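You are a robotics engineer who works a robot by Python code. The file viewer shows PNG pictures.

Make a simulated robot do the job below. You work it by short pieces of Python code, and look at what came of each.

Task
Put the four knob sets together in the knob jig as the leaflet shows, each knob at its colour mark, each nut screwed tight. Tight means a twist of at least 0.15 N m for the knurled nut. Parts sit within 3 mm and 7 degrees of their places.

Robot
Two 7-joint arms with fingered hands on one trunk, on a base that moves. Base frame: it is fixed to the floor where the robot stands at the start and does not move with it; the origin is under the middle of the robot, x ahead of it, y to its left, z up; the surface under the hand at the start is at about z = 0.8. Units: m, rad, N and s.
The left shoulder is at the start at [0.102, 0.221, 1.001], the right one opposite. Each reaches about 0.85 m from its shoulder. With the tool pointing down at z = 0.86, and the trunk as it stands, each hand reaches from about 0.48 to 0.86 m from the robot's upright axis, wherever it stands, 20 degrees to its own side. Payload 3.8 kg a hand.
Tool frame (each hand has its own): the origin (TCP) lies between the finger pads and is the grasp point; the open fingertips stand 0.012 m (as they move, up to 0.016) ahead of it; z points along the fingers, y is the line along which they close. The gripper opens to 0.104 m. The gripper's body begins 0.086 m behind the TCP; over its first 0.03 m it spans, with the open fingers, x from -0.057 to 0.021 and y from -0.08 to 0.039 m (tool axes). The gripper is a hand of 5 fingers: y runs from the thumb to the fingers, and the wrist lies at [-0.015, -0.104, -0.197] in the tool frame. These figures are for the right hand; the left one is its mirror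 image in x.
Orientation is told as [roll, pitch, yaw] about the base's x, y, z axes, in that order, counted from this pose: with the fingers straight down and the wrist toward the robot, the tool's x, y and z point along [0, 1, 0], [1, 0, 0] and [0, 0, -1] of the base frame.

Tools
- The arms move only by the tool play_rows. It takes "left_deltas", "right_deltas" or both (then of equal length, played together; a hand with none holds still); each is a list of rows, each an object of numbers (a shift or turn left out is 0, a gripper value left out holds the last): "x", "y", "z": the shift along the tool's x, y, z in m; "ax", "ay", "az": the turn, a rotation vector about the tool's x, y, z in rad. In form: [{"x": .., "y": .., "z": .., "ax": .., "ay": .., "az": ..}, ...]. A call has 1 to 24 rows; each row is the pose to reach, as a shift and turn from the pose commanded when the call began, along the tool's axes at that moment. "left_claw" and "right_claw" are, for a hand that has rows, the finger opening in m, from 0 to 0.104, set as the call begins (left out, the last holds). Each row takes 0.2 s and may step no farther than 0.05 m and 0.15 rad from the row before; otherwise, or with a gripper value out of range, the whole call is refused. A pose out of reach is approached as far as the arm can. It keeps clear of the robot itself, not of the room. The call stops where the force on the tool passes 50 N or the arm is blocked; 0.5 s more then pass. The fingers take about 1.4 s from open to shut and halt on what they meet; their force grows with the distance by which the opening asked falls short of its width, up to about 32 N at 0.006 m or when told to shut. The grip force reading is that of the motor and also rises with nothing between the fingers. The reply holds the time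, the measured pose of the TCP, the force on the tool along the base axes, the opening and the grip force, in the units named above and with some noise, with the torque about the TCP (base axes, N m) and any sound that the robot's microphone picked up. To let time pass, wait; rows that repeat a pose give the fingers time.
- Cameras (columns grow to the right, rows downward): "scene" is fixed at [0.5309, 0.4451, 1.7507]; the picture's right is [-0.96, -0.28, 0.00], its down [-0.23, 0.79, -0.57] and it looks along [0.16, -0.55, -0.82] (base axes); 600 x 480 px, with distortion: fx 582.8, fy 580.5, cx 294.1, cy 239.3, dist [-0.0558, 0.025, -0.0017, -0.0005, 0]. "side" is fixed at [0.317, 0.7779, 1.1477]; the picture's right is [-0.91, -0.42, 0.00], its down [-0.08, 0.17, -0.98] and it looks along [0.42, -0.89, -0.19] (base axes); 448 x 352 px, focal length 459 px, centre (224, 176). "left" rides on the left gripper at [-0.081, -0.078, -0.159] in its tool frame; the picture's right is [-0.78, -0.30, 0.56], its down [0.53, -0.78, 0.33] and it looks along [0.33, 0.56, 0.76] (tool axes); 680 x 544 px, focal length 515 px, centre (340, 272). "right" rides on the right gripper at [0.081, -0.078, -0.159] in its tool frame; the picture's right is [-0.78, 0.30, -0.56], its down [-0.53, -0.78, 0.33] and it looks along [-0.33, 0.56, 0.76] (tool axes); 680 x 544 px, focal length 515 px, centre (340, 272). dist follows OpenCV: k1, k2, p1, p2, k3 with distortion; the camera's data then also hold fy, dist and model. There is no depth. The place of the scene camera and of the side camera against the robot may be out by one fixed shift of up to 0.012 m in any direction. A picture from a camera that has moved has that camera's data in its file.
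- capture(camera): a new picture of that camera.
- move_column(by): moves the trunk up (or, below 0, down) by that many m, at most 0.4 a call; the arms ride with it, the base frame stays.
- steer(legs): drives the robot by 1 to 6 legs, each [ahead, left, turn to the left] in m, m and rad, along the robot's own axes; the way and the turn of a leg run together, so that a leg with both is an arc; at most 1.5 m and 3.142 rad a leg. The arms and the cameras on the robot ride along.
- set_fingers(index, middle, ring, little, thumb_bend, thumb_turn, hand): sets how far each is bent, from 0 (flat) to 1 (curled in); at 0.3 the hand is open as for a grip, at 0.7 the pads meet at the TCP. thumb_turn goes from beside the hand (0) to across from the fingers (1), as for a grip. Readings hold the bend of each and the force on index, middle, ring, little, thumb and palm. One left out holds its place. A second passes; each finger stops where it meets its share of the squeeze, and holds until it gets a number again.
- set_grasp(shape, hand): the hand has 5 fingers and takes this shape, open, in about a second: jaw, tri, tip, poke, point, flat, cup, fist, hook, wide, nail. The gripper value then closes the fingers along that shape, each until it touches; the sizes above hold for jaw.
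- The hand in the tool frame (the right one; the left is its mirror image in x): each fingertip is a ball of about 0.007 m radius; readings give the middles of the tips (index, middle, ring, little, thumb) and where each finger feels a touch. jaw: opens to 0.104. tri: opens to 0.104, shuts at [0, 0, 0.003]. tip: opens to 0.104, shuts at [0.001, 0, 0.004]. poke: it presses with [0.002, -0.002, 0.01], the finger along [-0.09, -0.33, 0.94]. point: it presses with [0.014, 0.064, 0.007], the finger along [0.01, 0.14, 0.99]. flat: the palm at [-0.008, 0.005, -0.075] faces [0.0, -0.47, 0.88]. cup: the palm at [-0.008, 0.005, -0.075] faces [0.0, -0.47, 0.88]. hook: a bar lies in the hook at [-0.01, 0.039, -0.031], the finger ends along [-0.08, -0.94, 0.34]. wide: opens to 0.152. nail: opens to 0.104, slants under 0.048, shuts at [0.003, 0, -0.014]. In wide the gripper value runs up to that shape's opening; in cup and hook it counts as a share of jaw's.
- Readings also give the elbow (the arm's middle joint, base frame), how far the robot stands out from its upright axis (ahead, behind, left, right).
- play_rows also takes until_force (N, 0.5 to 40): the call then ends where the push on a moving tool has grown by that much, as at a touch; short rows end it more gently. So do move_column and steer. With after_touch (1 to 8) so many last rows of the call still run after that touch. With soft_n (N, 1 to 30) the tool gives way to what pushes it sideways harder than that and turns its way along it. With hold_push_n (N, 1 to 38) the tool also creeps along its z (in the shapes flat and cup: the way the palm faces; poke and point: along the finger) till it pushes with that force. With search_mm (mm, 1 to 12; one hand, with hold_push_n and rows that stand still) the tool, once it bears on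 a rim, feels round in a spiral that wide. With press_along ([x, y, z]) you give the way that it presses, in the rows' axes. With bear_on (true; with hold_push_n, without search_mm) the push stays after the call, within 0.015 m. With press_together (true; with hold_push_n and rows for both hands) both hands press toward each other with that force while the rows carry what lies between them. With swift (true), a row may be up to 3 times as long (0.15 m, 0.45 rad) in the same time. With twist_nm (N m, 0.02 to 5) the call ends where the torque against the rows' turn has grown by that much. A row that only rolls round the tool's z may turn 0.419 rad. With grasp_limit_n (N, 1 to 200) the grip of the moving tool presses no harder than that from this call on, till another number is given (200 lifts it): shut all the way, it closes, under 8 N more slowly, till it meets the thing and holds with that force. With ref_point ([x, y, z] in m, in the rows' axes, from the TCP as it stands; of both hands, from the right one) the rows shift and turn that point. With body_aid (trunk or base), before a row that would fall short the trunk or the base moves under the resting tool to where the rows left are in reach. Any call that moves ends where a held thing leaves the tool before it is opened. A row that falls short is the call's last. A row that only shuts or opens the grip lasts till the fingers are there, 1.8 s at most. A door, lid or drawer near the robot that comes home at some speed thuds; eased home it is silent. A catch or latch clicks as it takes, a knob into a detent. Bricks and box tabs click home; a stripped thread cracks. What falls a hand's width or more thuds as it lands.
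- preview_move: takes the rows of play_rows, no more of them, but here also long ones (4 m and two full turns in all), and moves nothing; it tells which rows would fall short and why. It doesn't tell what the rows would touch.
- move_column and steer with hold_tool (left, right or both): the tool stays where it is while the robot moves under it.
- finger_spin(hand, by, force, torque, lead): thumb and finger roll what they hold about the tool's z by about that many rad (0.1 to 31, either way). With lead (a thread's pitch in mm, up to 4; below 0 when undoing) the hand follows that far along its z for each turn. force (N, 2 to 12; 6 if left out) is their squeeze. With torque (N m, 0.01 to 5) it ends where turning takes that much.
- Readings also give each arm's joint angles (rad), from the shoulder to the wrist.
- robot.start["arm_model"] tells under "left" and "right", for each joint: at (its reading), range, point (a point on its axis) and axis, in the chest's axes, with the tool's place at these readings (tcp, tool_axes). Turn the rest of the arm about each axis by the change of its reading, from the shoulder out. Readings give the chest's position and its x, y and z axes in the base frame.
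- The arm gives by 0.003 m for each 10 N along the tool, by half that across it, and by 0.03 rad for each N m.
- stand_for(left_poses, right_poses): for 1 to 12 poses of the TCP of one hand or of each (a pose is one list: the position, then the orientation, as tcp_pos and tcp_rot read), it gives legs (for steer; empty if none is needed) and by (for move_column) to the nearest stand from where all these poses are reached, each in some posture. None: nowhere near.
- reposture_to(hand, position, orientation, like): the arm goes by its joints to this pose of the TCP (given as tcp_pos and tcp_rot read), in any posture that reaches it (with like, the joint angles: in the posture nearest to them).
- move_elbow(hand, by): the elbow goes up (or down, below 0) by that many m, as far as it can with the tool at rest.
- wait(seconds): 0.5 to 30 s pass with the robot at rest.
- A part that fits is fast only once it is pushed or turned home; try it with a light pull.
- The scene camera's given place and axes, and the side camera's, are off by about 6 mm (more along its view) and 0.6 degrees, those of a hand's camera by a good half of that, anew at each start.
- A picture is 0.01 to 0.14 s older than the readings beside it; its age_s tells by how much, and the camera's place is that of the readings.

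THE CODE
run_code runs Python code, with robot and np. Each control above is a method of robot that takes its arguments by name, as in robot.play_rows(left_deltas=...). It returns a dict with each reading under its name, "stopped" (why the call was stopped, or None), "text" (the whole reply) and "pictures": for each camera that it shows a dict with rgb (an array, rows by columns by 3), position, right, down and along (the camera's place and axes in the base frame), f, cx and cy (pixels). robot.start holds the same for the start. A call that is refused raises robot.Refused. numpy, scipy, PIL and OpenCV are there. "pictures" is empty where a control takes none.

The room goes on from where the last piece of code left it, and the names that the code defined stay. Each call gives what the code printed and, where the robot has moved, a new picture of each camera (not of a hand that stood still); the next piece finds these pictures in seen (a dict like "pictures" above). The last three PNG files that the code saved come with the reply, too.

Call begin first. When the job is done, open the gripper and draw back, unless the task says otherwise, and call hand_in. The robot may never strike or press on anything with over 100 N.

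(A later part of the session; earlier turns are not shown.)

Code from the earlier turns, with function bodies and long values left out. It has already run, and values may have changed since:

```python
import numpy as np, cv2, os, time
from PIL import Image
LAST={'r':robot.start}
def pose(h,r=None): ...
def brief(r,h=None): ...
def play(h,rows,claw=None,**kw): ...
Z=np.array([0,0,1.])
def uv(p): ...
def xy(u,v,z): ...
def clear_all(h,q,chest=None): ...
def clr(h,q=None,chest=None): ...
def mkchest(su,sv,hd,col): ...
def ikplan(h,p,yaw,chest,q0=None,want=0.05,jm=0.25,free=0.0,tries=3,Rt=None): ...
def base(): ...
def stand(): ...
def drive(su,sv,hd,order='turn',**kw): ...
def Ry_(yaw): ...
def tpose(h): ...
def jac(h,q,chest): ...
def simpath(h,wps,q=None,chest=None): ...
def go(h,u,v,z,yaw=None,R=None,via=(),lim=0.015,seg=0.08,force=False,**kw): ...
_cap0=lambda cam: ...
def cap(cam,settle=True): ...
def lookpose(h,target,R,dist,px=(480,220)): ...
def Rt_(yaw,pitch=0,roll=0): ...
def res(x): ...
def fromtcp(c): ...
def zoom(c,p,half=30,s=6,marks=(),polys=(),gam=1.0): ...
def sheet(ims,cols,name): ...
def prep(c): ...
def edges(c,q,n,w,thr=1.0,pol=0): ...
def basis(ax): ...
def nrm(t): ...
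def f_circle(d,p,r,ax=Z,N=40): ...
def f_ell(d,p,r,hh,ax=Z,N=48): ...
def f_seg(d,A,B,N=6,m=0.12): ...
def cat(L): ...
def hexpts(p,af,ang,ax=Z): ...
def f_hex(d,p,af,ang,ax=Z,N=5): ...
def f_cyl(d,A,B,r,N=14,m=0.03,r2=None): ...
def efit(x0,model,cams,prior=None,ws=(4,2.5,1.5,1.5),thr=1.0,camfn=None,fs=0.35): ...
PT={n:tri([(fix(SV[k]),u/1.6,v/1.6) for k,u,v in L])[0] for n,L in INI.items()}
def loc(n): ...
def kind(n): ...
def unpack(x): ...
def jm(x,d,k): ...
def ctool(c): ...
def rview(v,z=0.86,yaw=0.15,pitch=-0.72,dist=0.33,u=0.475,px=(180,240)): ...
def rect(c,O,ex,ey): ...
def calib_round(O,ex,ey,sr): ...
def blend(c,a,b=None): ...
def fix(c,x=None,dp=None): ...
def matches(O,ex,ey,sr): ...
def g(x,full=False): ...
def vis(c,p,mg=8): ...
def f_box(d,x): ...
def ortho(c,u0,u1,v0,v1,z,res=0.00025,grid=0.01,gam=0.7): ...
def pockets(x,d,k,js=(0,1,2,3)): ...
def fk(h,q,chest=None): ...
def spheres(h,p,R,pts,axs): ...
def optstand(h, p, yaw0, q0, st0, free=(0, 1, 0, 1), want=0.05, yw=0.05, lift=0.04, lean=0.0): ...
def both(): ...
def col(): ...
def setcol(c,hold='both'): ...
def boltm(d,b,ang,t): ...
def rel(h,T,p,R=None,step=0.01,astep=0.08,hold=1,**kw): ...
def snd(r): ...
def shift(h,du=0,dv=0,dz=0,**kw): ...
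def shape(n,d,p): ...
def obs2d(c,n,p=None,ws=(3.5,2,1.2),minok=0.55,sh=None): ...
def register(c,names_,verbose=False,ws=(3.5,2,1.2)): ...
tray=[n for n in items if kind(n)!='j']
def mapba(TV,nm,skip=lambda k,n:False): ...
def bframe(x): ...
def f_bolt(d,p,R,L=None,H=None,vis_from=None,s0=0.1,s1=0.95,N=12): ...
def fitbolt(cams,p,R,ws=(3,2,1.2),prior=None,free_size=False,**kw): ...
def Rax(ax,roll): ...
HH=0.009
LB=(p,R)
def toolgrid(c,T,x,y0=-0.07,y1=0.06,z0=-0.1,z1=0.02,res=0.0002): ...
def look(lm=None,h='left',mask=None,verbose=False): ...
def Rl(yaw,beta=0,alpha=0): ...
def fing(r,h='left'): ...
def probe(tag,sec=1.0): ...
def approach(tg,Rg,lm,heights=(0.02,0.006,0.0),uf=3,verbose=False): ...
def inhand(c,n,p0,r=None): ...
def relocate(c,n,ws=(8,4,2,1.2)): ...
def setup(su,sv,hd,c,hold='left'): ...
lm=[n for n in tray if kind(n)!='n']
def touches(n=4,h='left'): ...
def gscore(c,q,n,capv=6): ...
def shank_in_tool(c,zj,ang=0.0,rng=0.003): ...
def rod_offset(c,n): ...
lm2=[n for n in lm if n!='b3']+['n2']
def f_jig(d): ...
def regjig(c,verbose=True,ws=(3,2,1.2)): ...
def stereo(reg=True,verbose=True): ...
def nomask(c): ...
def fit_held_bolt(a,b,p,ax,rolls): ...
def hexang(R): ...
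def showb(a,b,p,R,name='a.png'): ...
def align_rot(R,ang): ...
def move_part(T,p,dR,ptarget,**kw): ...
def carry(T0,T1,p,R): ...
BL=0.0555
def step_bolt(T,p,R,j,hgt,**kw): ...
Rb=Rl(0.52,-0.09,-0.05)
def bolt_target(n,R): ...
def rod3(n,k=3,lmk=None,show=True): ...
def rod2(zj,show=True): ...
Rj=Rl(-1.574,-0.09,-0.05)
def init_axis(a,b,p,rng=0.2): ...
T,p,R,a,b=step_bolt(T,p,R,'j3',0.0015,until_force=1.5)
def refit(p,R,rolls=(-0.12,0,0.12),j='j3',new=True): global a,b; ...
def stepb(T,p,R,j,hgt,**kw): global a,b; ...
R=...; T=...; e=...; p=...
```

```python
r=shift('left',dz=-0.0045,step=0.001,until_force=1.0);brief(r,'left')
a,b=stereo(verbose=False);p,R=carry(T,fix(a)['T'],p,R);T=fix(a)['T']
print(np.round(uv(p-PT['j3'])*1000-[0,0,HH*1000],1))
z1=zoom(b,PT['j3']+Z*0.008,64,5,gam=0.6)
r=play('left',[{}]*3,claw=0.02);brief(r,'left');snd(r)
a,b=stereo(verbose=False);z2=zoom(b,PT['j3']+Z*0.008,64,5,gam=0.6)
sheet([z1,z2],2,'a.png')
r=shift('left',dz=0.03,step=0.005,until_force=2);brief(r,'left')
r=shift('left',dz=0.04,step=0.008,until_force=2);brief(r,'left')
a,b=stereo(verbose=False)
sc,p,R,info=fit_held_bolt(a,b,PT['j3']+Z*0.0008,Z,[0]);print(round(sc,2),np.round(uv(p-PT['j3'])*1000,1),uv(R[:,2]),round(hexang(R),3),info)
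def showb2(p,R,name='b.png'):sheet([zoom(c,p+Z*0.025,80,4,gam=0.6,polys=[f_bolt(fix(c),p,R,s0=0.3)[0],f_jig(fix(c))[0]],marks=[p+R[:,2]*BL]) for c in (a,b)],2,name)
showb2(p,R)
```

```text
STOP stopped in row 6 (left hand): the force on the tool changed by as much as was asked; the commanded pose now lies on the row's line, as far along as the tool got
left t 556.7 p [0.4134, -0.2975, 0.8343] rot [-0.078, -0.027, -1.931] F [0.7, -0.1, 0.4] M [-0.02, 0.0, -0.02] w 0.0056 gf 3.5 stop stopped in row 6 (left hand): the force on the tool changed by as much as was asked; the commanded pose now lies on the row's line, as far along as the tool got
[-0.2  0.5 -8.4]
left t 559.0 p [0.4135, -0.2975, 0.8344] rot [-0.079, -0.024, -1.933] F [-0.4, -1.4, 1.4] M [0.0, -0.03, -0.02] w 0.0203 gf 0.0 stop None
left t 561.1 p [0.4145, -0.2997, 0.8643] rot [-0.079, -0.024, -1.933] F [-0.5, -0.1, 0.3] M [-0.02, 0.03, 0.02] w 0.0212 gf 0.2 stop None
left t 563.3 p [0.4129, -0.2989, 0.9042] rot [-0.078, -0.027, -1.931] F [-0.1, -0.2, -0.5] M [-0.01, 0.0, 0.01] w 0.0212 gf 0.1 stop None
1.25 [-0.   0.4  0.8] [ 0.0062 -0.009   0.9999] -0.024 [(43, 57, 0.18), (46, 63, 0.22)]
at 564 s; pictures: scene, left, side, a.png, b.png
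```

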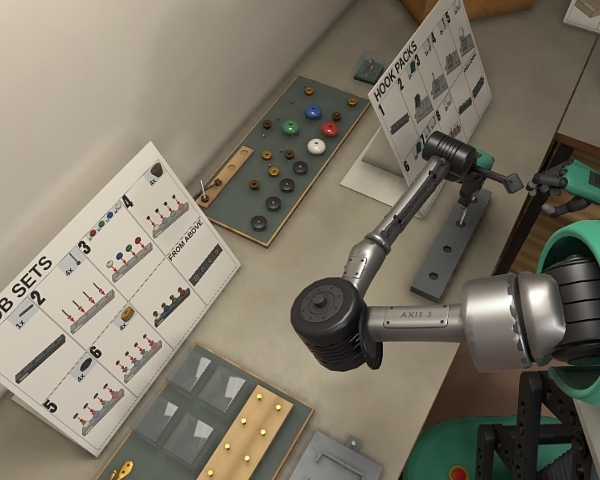

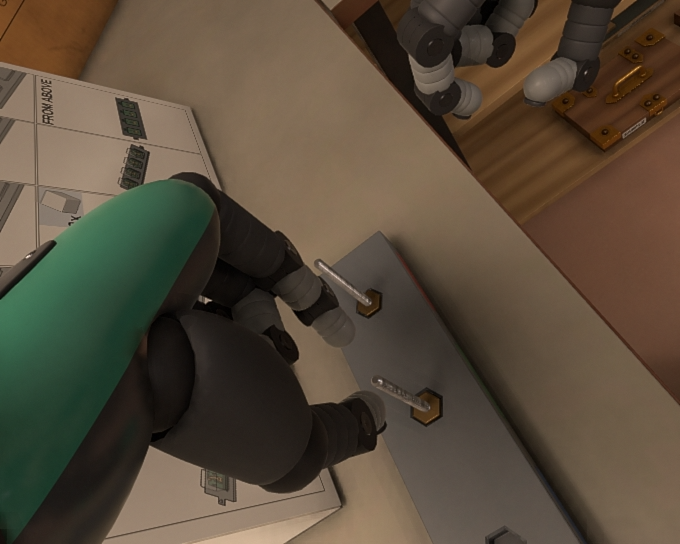

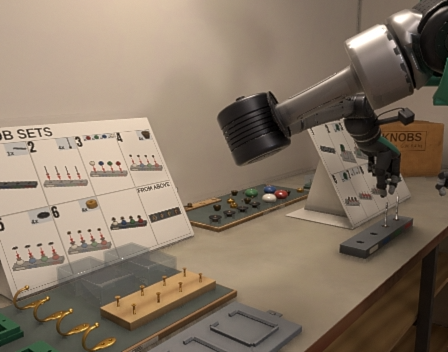

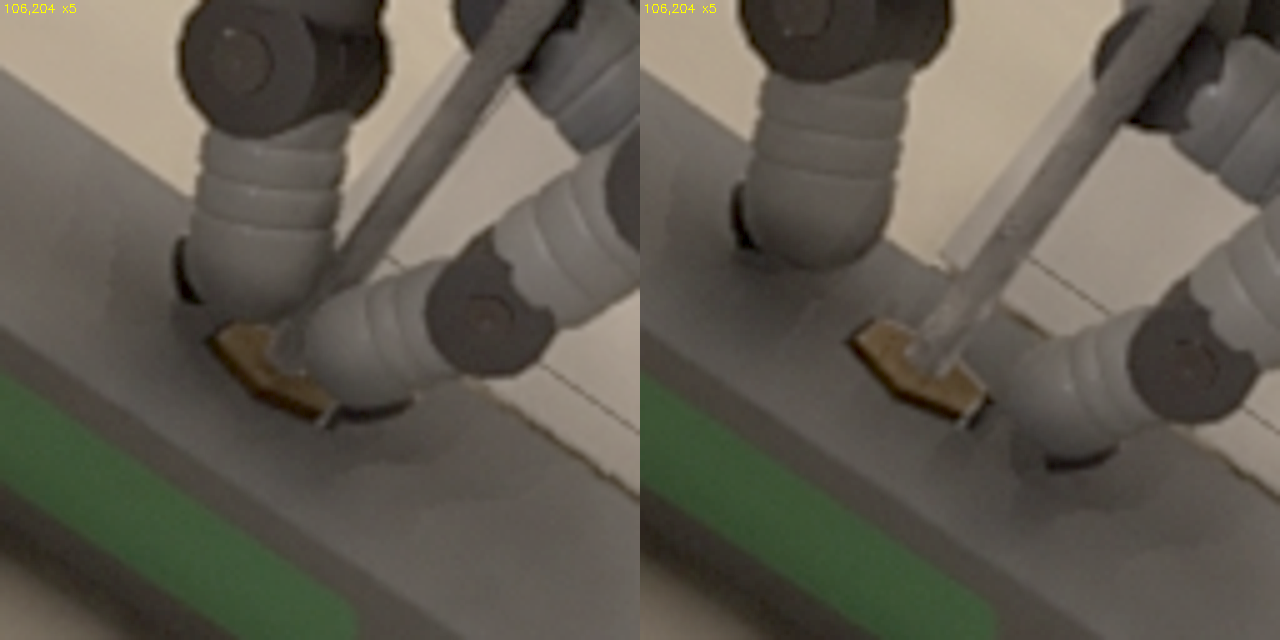

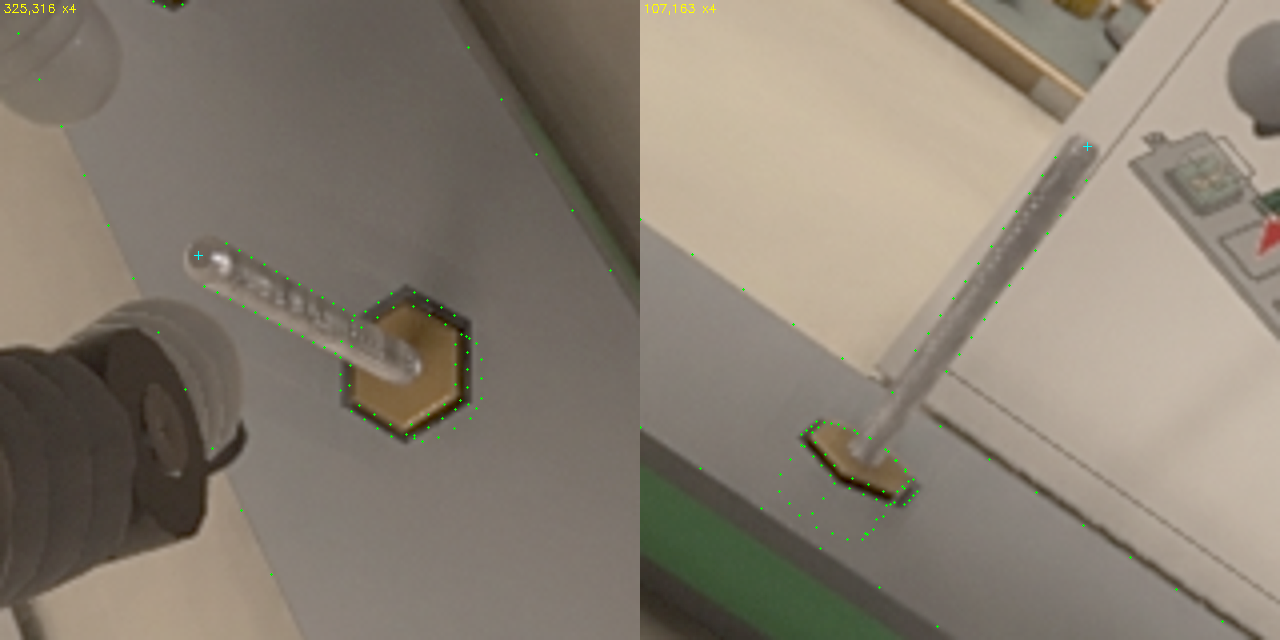

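```python
go('left',0.55,-0.05,0.92,yaw=-1.3,via=[(0.475,-0.18,0.92,-1.6),(0.475,-0.12,0.92,-1.5)])
go('left',0.72,-0.02,0.90,yaw=-0.3)
tg=bolt_target('b1',Rb)+Z*0.002;t=uv(tg)
for sv,cc in [(0.0,0.12),(0.04,0.14),(0.08,0.18),(0.08,0.14)]:
    ch=mkchest(0.08,sv,-1.03,cc)
    s=ikplan('left',xy(0.72,-0.02,0.9),-0.3,ch,q0=np.array(LAST['r']['left_joint angles']),jm=0.05)
    p0=pose('left')
    print(sv,cc,simpath('left',[(xy(0.84,-0.03,0.9),Ry_(0.2)),(xy(0.90,-0.02,0.905),Rb),(tg+Z*0.07,Rb),(tg,Rb)],q=s['q'],chest=ch))
```

```text
left at [ 0.5509 -0.0478  0.9195] -1.3 {'hook': (0.102, 'idx'), 'knob': (0.28, 'lit'), 'wall': (0.398, 'lit'), 'table': (0.233, 'wrist')} q [0.272, 2.098, -0.756, 2.388, 0.908, -0.272, 0.895]
left at [ 0.7179 -0.0207  0.9007] -0.3 {'hook': (0.091, 'cam'), 'knob': (0.125, 'lit'), 'wall': (0.245, 'lit'), 'table': (0.212, 'wrist')} q [0.447, 1.756, -0.789, 2.026, 0.822, -0.934, 1.478]
0.0 0.12 (array([ 0.7811,  1.4013, -0.759 ,  1.1324,  0.8114, -1.1372,  1.4796]), {'hook': (0.038, 'cam'), 'knob': (0.025, 'lit'), 'wall': (0.025, 'idx'), 'table': (0.139, 'wrist')}, np.float64(3.9194420824564275e-07))
0.04 0.14 (array([ 0.7835,  1.1791, -0.5977,  1.0002,  0.5962, -1.202 ,  1.4209]), {'hook': (0.038, 'cam'), 'knob': (0.025, 'lit'), 'wall': (0.025, 'idx'), 'table': (0.139, 'wrist')}, np.float64(4.075209767853513e-07))
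0.08 0.18 (array([ 0.9375,  0.9205, -0.6697,  0.6653,  0.4295, -1.1072,  1.3857]), {'hook': (0.038, 'cam'), 'knob': (0.025, 'lit'), 'wall': (0.025, 'idx'), 'table': (0.14, 'wrist')}, np.float64(1.018070329688627e-06))
0.08 0.14 (array([ 0.8852,  1.0396, -0.5564,  0.9074,  0.4576, -1.2479,  1.3822]), {'hook': (0.038, 'cam'), 'knob': (0.025, 'lit'), 'wall': (0.025, 'idx'), 'table': (0.14, 'wrist')}, np.float64(4.212045044941305e-07))
at 569 s; pictures: scene, left, side
```

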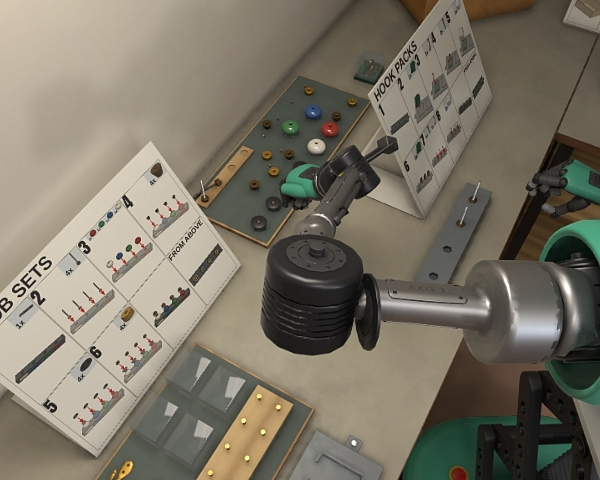

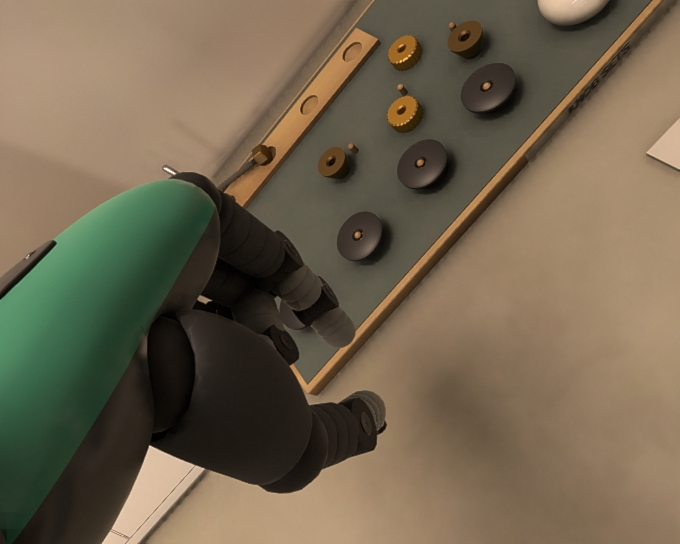

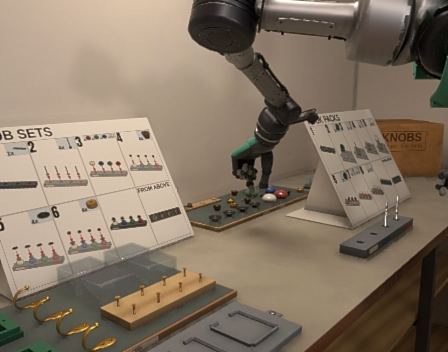

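```python
setcol(0.15)
go('left',0.915,-0.02,0.905,R=Rb,via=[(0.84,-0.03,0.90,0.2)],claw=0.023)
c1=look(lm2,verbose=True)
go('left',t[0],t[1],0.903,R=Rb)
c2=look(lm2,verbose=True)
print(LB)
sheet([zoom(c,xy(0.96,-0.015,0.83),110,3,gam=0.6,polys=[f_bolt(fix(c),PT['b1'],Rax(Z,0))[0]]) for c in (c1,c2)],2,'a.png')
```

```text
col 0.15 None
left at [ 0.9158 -0.0225  0.9066] 0.527 {'hook': (0.104, 'wrist'), 'knob': (0.052, 'lit'), 'wall': (0.061, 'idx'), 'table': (0.186, 'elbow')} q [0.86, 1.096, -0.553, 1.147, 0.476, -1.452, 1.456]
reg ['c1', 'b1'] [-0.2  0.8  0.1  0.2  0.   0.4] [0.1 0.1]
left at [0.95   0.0052 0.903 ] 0.525 {'hook': (0.148, 'wrist'), 'knob': (0.024, 'lit'), 'wall': (0.027, 'idx'), 'table': (0.189, 'elbow')} q [0.925, 1.07, -0.55, 0.958, 0.463, -1.353, 1.333]
reg ['b1'] [-0.3  0.4  0.1  0.1  0.1  0. ] [0.]
(array([ 0.9181, -0.2699,  0.8213]), array([[ 0.7853,  0.0018,  0.6191],
       [-0.6183, -0.0479,  0.7844],
       [ 0.0311, -0.9989, -0.0365]]))
at 575 s; pictures: scene, left, side, a.png
```

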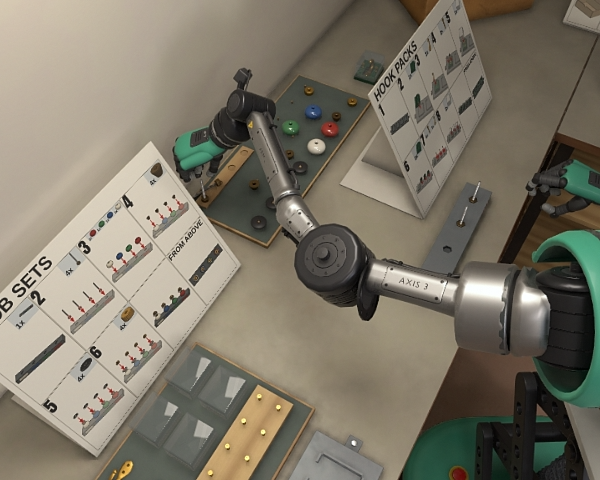

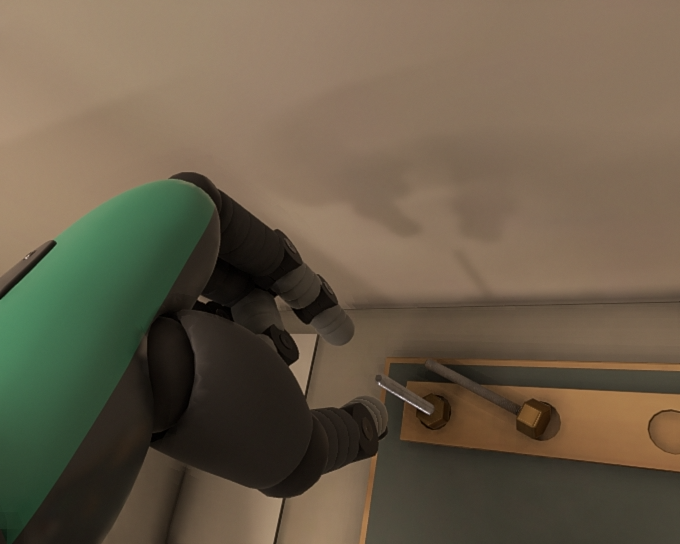

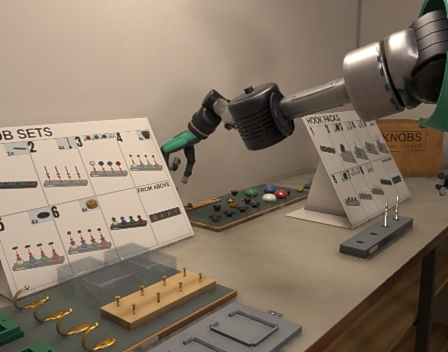

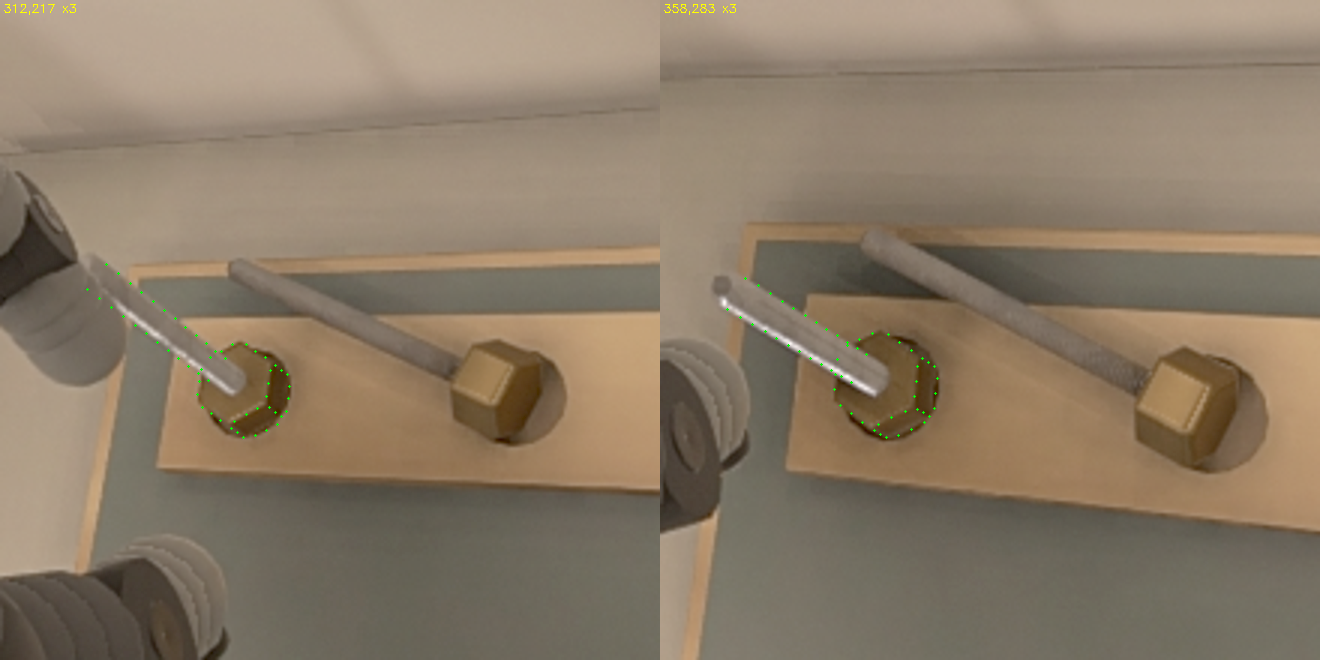

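```python
tg=bolt_target('b1',Rb)+Z*0.001
c=approach(tg,Rb,lm2,heights=(0.06,0.03,0.008,0.0),uf=2)
print(clr('left'))
r=play('left',[{}]*2,claw=0.010)
at,c=rod2(0.0125);print(fix(c)['T'][1].T@(PT['b1']-fix(c)['T'][0]))
```

```text
off [ 0.2  1.3 59.6]
  off [ 0.4 -1.2 31. ]
  off [-0.5 -0.5  8. ]
  off [ 0.2  0.8 -1.1]
{'hook': (0.147, 'wrist'), 'knob': (0.025, 'lit'), 'wall': (0.025, 'idx'), 'table': (0.139, 'wrist')}
  rod [-0.51  0.94] [(52, 68, 0.37)] tcp [0.9518 0.0062 0.835 ] camT [0.953  0.0062 0.8352]
[ 0.0003 -0.0011  0.0114]
at 585 s; pictures: scene, left, side, a.png
```

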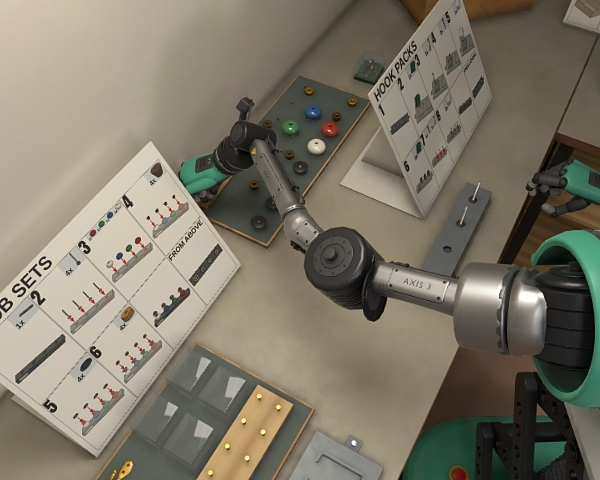

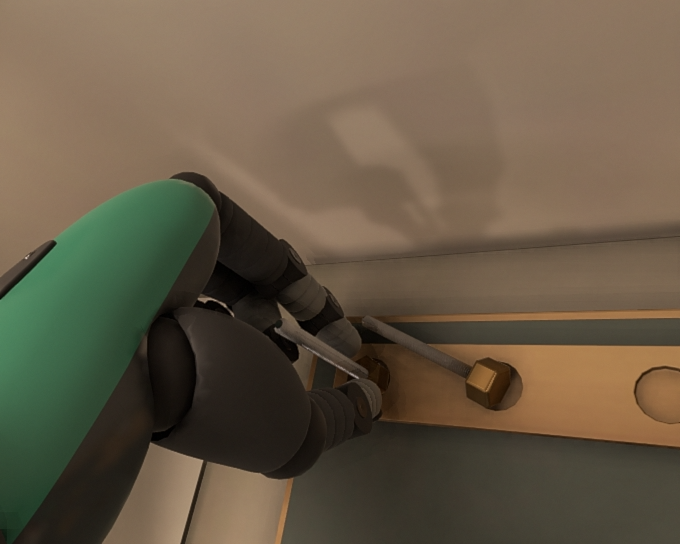

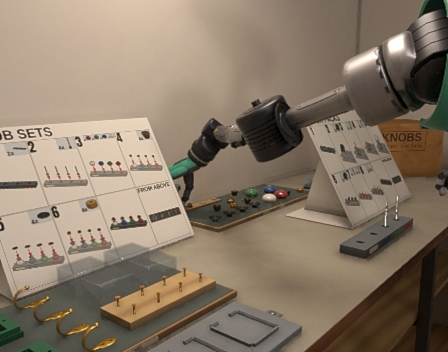

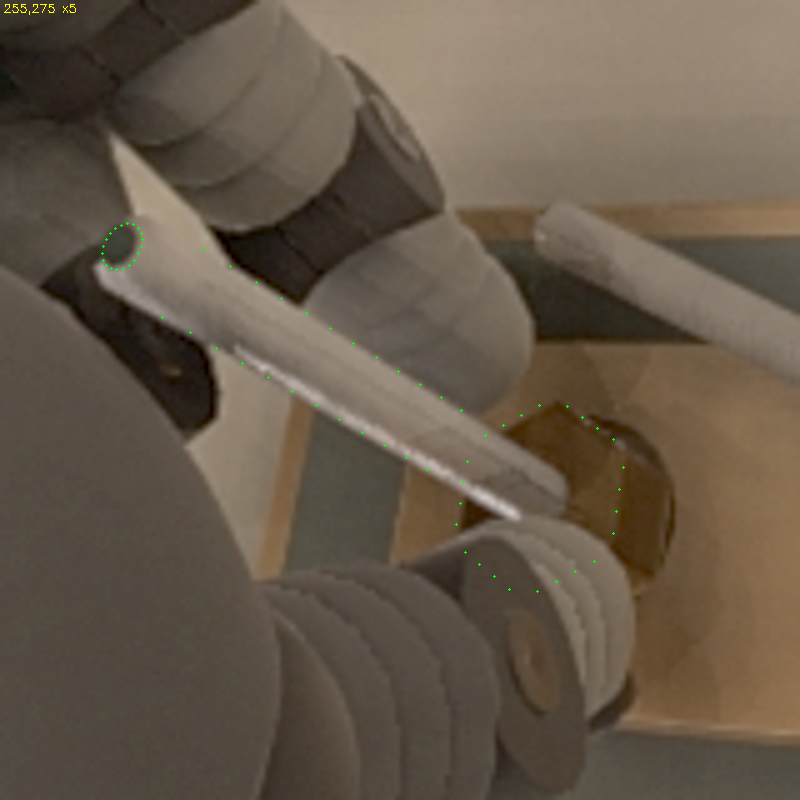

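```python
def trim(zj,want=(-0.0005,0.0005),tol=0.0003,n=4):
    at,c=rod2(zj)
    for i in range(n):
        if abs(at[0]-want[0])<tol and abs(at[1]-want[1])<0.0009:return True
        T=pose('left');dx=T[1]@np.array([at[0]-want[0],at[1]-want[1],0]);dx[2]=0
        r=rel('left',T,T[0]+dx,step=0.002);at,c=rod2(zj)
    return abs(at[0]-want[0])<tol
ok=trim(0.0112)
if ok:
    r=play('left',[{}]*2,claw=0.006,grasp_limit_n=3)
    r=play('left',[{}]*4,claw=0.0,grasp_limit_n=3);brief(r,'left');snd(r)
    m,F=touches(3);c=cap('left');Image.fromarray(zoom(c,(335,355),80,5,gam=0.6)).save('b.png')
```

```text
rod [-1.16  0.01] [(54, 68, 0.32)] tcp [0.9518 0.0062 0.835 ] camT [0.953  0.0062 0.8352]
  rod [-1.21  0.42] [(59, 68, 0.3)] tcp [0.9511 0.0061 0.8367] camT [0.9514 0.0049 0.8364]
  rod [0.11 0.48] [(60, 68, 0.38)] tcp [0.9515 0.0045 0.8351] camT [0.952  0.0038 0.8352]
  rod [-0.52  0.8 ] [(54, 68, 0.26)] tcp [0.9517 0.0054 0.8358] camT [0.9518 0.0049 0.8349]
left t 591.2 p [0.9244, -0.2266, 0.8358] rot [-0.09, -0.052, 0.279] F [0.4, 0.5, 1.1] M [-0.03, 0.0, 0.02] w 0.0076 gf 2.7 stop None
  touch [[-0.0, 2.0, 3.1], [0.7, -2.1, 2.2]] ff 1.3 1.1 w 0.0059 tips [[-1.0, 8.8, 3.9], [-0.3, -9.5, 2.3]] F [-0.01  0.09  0.11] z 0.8361
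at 593 s; pictures: scene, left, side, a.png, b.png
```

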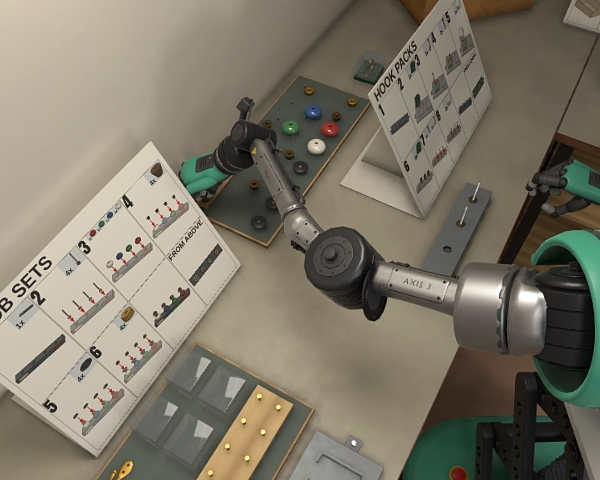

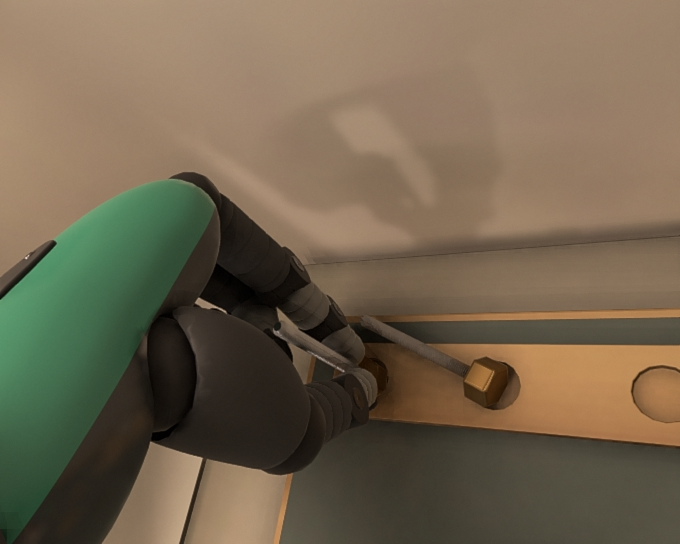

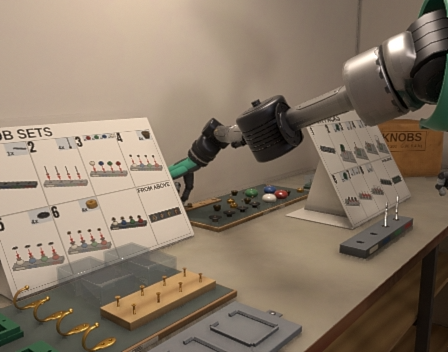

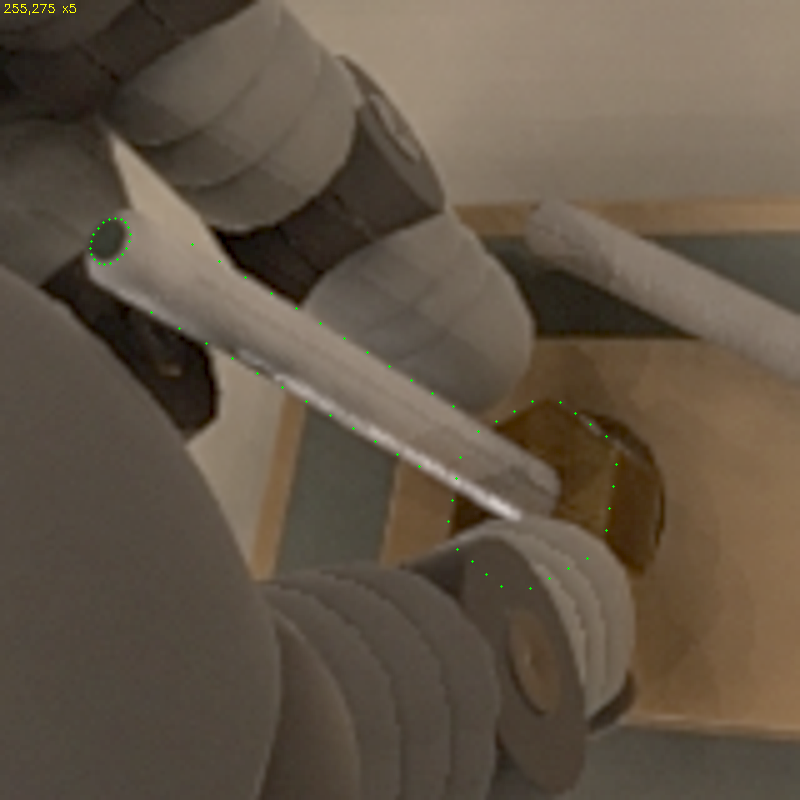

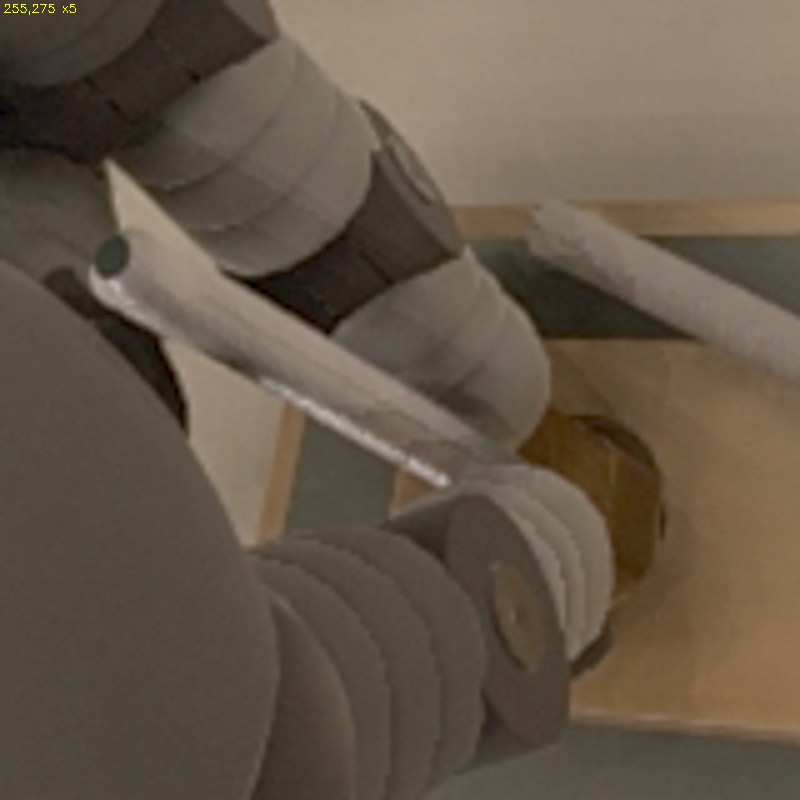

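```python
m,F=touches(8)
```

```text
touch [[-0.1, 2.0, 2.8], [-0.1, -2.2, 2.1]] ff 1.9 1.6 w 0.0064 tips [[-1.0, 8.8, 3.9], [-0.3, -9.5, 2.3]] F [ 0.33 -0.08  0.05] z 0.8359
at 597 s; pictures: scene, side
```

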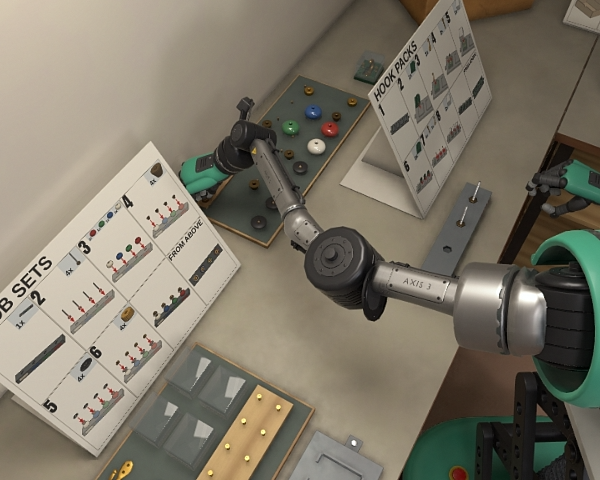

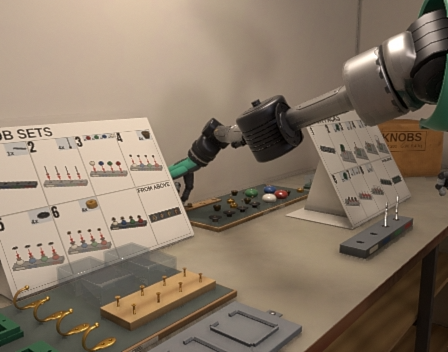

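```python
r=shift('left',dz=0.004,step=0.001);m,F=touches(3)
c=cap('left');z1=zoom(c,(335,355),80,4,gam=0.6)
if abs(np.nanmean(m[:,0])+0.0007)<0.0013:
    r=shift('left',dz=0.04,step=0.005);m,F=touches(3)
c=cap('left');sheet([z1,zoom(c,(335,355),80,4,gam=0.6)],2,'a.png')
```

```text
touch [[-0.3, 2.1, 3.1], [0.1, -2.1, 2.8]] ff 1.8 1.9 w 0.0055 tips [[-1.9, 6.9, 4.2], [0.1, -9.0, 2.4]] F [ 0.07 -0.06 -0.16] z 0.8401
  touch [[-0.3, 1.7, 2.7], [-0.3, -2.2, 2.6]] ff 2.1 2.0 w 0.0055 tips [[-2.2, 8.2, 3.0], [-0.9, -8.0, 1.8]] F [ 0.03  0.01 -0.44] z 0.8797
at 604 s; pictures: scene, left, side, a.png
```

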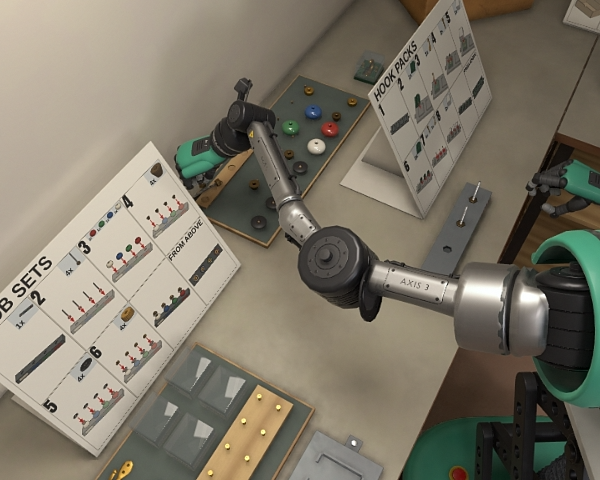

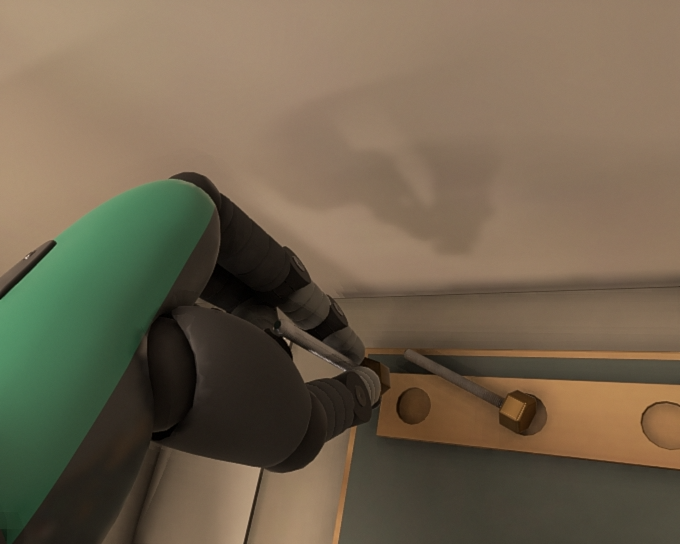

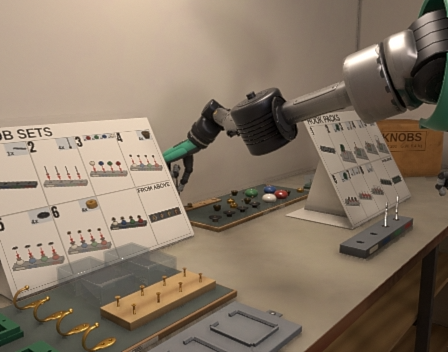

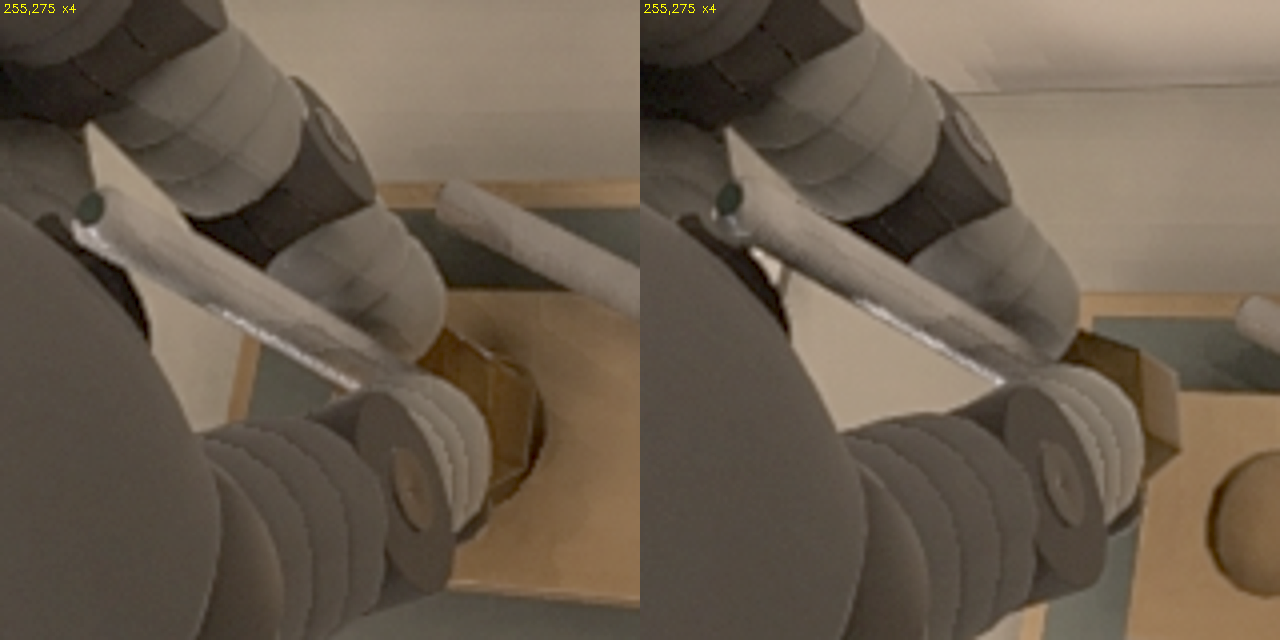

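```python
for L in (tray,lm,lm2):
    if 'b1' in L:L.remove('b1')
go('left',0.72,-0.02,0.875,yaw=-0.3,via=[(0.91,-0.025,0.875,Rb),(0.84,-0.03,0.875,0.2)])
touches(1)
setup(0.08,0.10,-1.03,0.19)
go('left',0.474,-0.115,0.865,R=Rj,via=[(0.55,-0.05,0.87,-1.3)])
touches(1)
go('right',0.368,-0.195,0.876,R=Rt_(0.15,-0.72))
a,b=stereo();T=fix(a)['T']
p=T[0]+T[1]@np.array([0.0015,0.0005,0.0125])
T,p,R=refit(p,Rax(Z,0),rolls=(-0.4,-0.2,0,0.2,0.4),j='j2',new=False)
showb(a,b,p,R)
```

```text
left at [ 0.7192 -0.0197  0.8756] -0.299 {'hook': (0.085, 'cam'), 'knob': (0.113, 'lit'), 'wall': (0.244, 'lit'), 'table': (0.186, 'wrist')} q [0.351, 1.841, -0.707, 2.056, 0.843, -0.871, 1.536]
  touch [[-0.6, 2.0, 2.9], [-0.4, -1.8, 2.6]] ff 1.7 1.8 w 0.0058 tips [[-0.9, 6.9, 3.1], [0.2, -8.2, 1.5]] F [ 0.18 -0.14  0.12] z 0.8757
stand [ 0.0755  0.1024 -1.0339] None [0.492, 0.349, 0.577, 0.472] None
col 0.19 None
left at [ 0.4743 -0.1155  0.8645] -1.567 {'hook': (0.069, 'lit'), 'knob': (0.326, 'wrist'), 'wall': (0.402, 'elbow'), 'table': (0.178, 'wrist')} q [0.099, 1.433, -0.513, 2.208, 1.044, -0.579, 0.302]
  touch [[-1.1, 1.9, 2.6], [-1.1, -2.2, 3.5]] ff 1.9 1.8 w 0.0058 tips [[-0.9, 6.9, 3.1], [0.2, -8.2, 1.5]] F [ 0.34 -0.3  -0.46] z 0.8646
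right at [ 0.3662 -0.1926  0.8747] 0.148 {'hook': (0.172, 'tip'), 'knob': (0.501, 'tip'), 'wall': (0.625, 'tip'), 'table': (0.069, 'wrist')} q [0.614, 0.656, -1.206, 1.862, 1.398, -0.14, -0.675]
  reg left [-0.   1.  -0.1  1.2 -0.6  0.4] [(110, 172, 0.2)]
  reg right [ 0.  -0.8 -0.2 -0.1 -0.4 -0. ] [(116, 172, 0.13)]
1.12 junction [-0.2  5.4 22.4] bottom [-0.4  5.6 22.4] [ 0.018 -0.018  1.   ] 0.141 [(43, 57, 0.21), (58, 63, 0.39)] tool [ 0.8  0.4 13.1] [-0.072  0.068 -0.995]
at 621 s; pictures: scene, right, left, side, a.png
```

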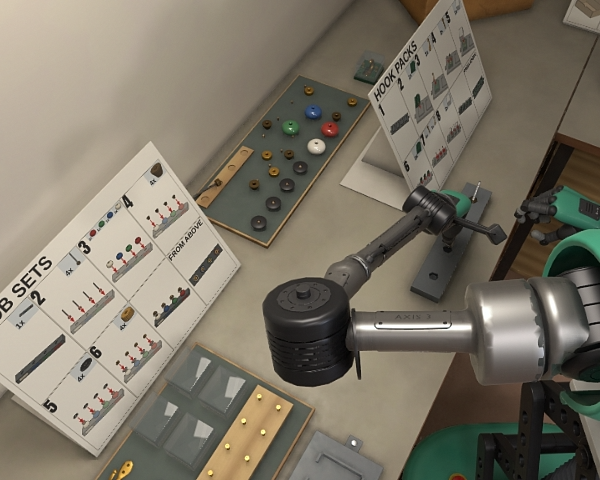

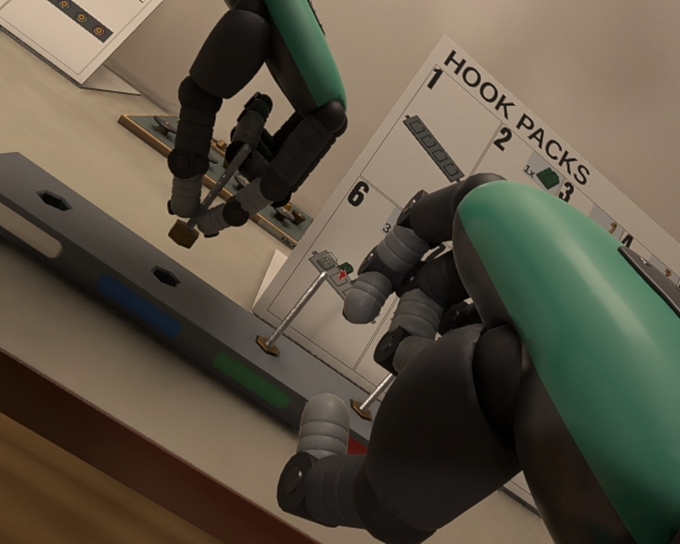

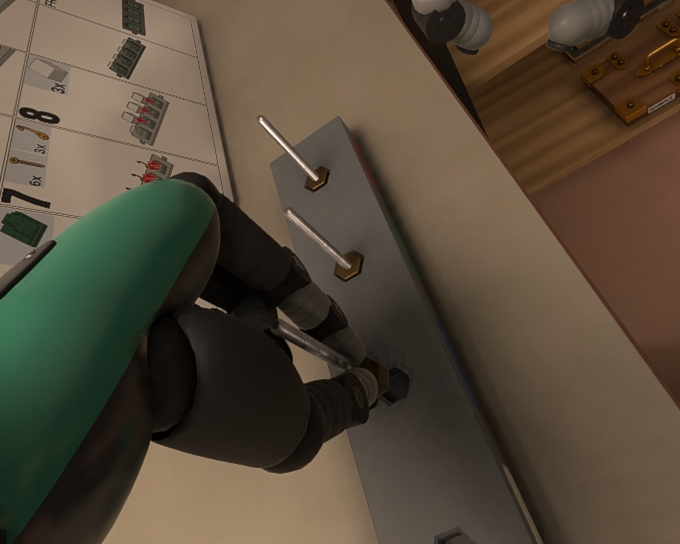

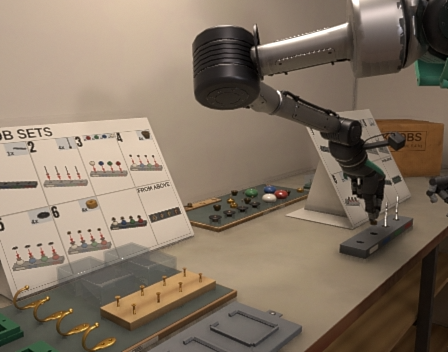

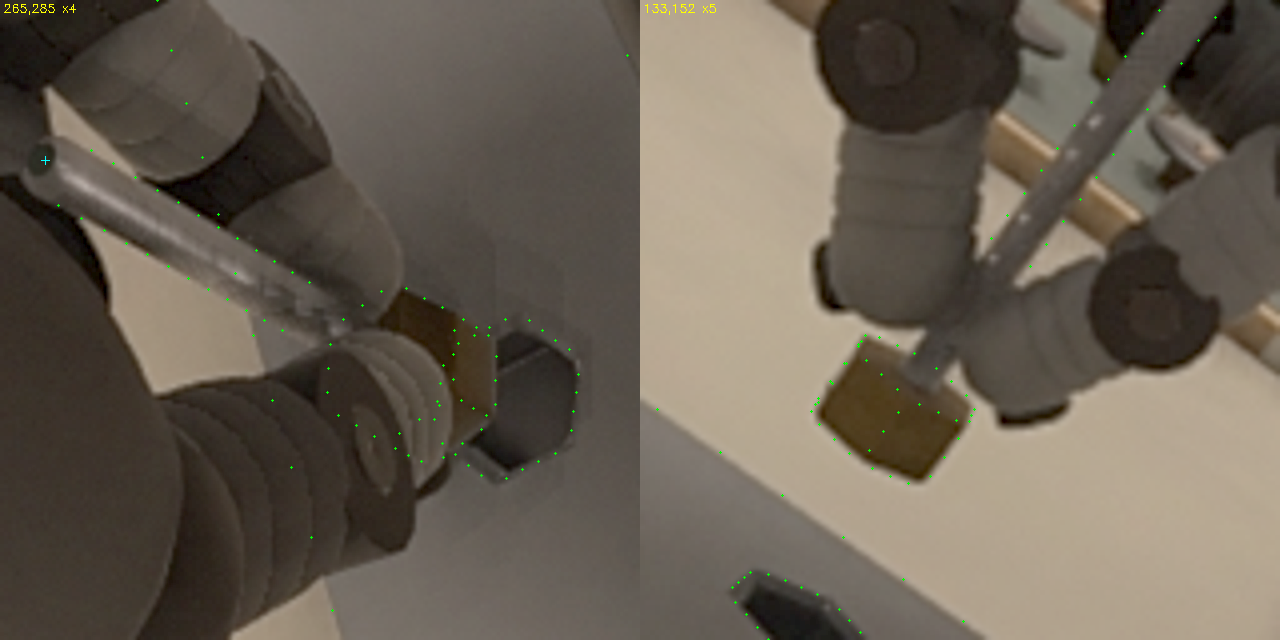

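```python
T,p,R=stepb(T,p,R,'j2',0.010)
T,p,R=stepb(T,p,R,'j2',0.003)
for i in range(4):
    T,p,R=stepb(T,p,R,'j2',0.001,until_force=1.5)
    e=uv(p-R[:,2]*HH-PT['j2'])
    if np.hypot(e[0],e[1])<0.0007 and abs(hexang(R))<0.06:
        T,p,R=stepb(T,p,R,'j2',-0.004,until_force=1.0);break
touches(1);showb(a,b,p,R)
```

```text
F [0.7, 0.3, -0.3] 1.25 junction [-0.1 -0.5  9.4] bottom [-0.  -0.5  9.4] [-0.003  0.002  1.   ] 0.062 [(45, 57, 0.19), (55, 57, 0.42)] tool [ 0.7  0.3 13.1] [-0.069  0.068 -0.995]
F [0.2, -0.2, 0.1] 1.2 junction [-0.1 -0.3  2.7] bottom [-0.1 -0.3  2.7] [-0.001 -0.004  1.   ] 0.002 [(42, 57, 0.21), (53, 63, 0.32)] tool [ 0.8  0.3 13.2] [-0.072  0.066 -0.995]
F [-0.2, 0.9, 0.9] 1.12 junction [-0.9 -0.5  1.2] bottom [-0.8 -0.6  1.2] [-0.007  0.005  1.   ] -0.003 [(39, 57, 0.19), (54, 63, 0.33)] tool [ 0.8  0.3 13.2] [-0.074  0.065 -0.995]
F [-0.2, 0.4, -0.7] 1.3 junction [1.2 0.7 1.5] bottom [1.1 0.7 1.5] [0.009 0.    1.   ] -0.019 [(42, 57, 0.18), (55, 63, 0.37)] tool [ 0.8  0.4 13.2] [-0.069  0.068 -0.995]
F [0.0, 0.6, -0.3] 1.07 junction [-0.8 -0.4  1.4] bottom [-0.8 -0.4  1.4] [-0.001 -0.003  1.   ] 0.021 [(40, 57, 0.18), (51, 63, 0.31)] tool [ 0.7  0.2 13.1] [-0.073  0.066 -0.995]
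F [-1.0, 0.3, -0.2] 1.2 junction [-0.5  0.   0.8] bottom [-0.4  0.1  0.8] [-0.006 -0.004  1.   ] 0.055 [(43, 63, 0.22), (47, 57, 0.28)] tool [ 0.9  0.1 13.3] [-0.074  0.073 -0.995]
F [0.0, -0.1, -0.5] 1.02 junction [-0.4  0.2 -4. ] bottom [-0.7 -0.1 -4. ] [0.028 0.035 0.999] -0.076 [(37, 57, 0.27), (53, 63, 0.42)] tool [-0.  -0.  12.6] [-0.057  0.03  -0.998]
  touch [[-1.9, 2.4, 2.3], [0.0, -1.8, 2.8]] ff 1.9 1.9 w 0.0058 tips [[-0.9, 6.9, 3.1], [0.2, -8.2, 1.5]] F [-0.18 -0.01 -0.43] z 0.8387
at 633 s; pictures: scene, left, side, a.png
```

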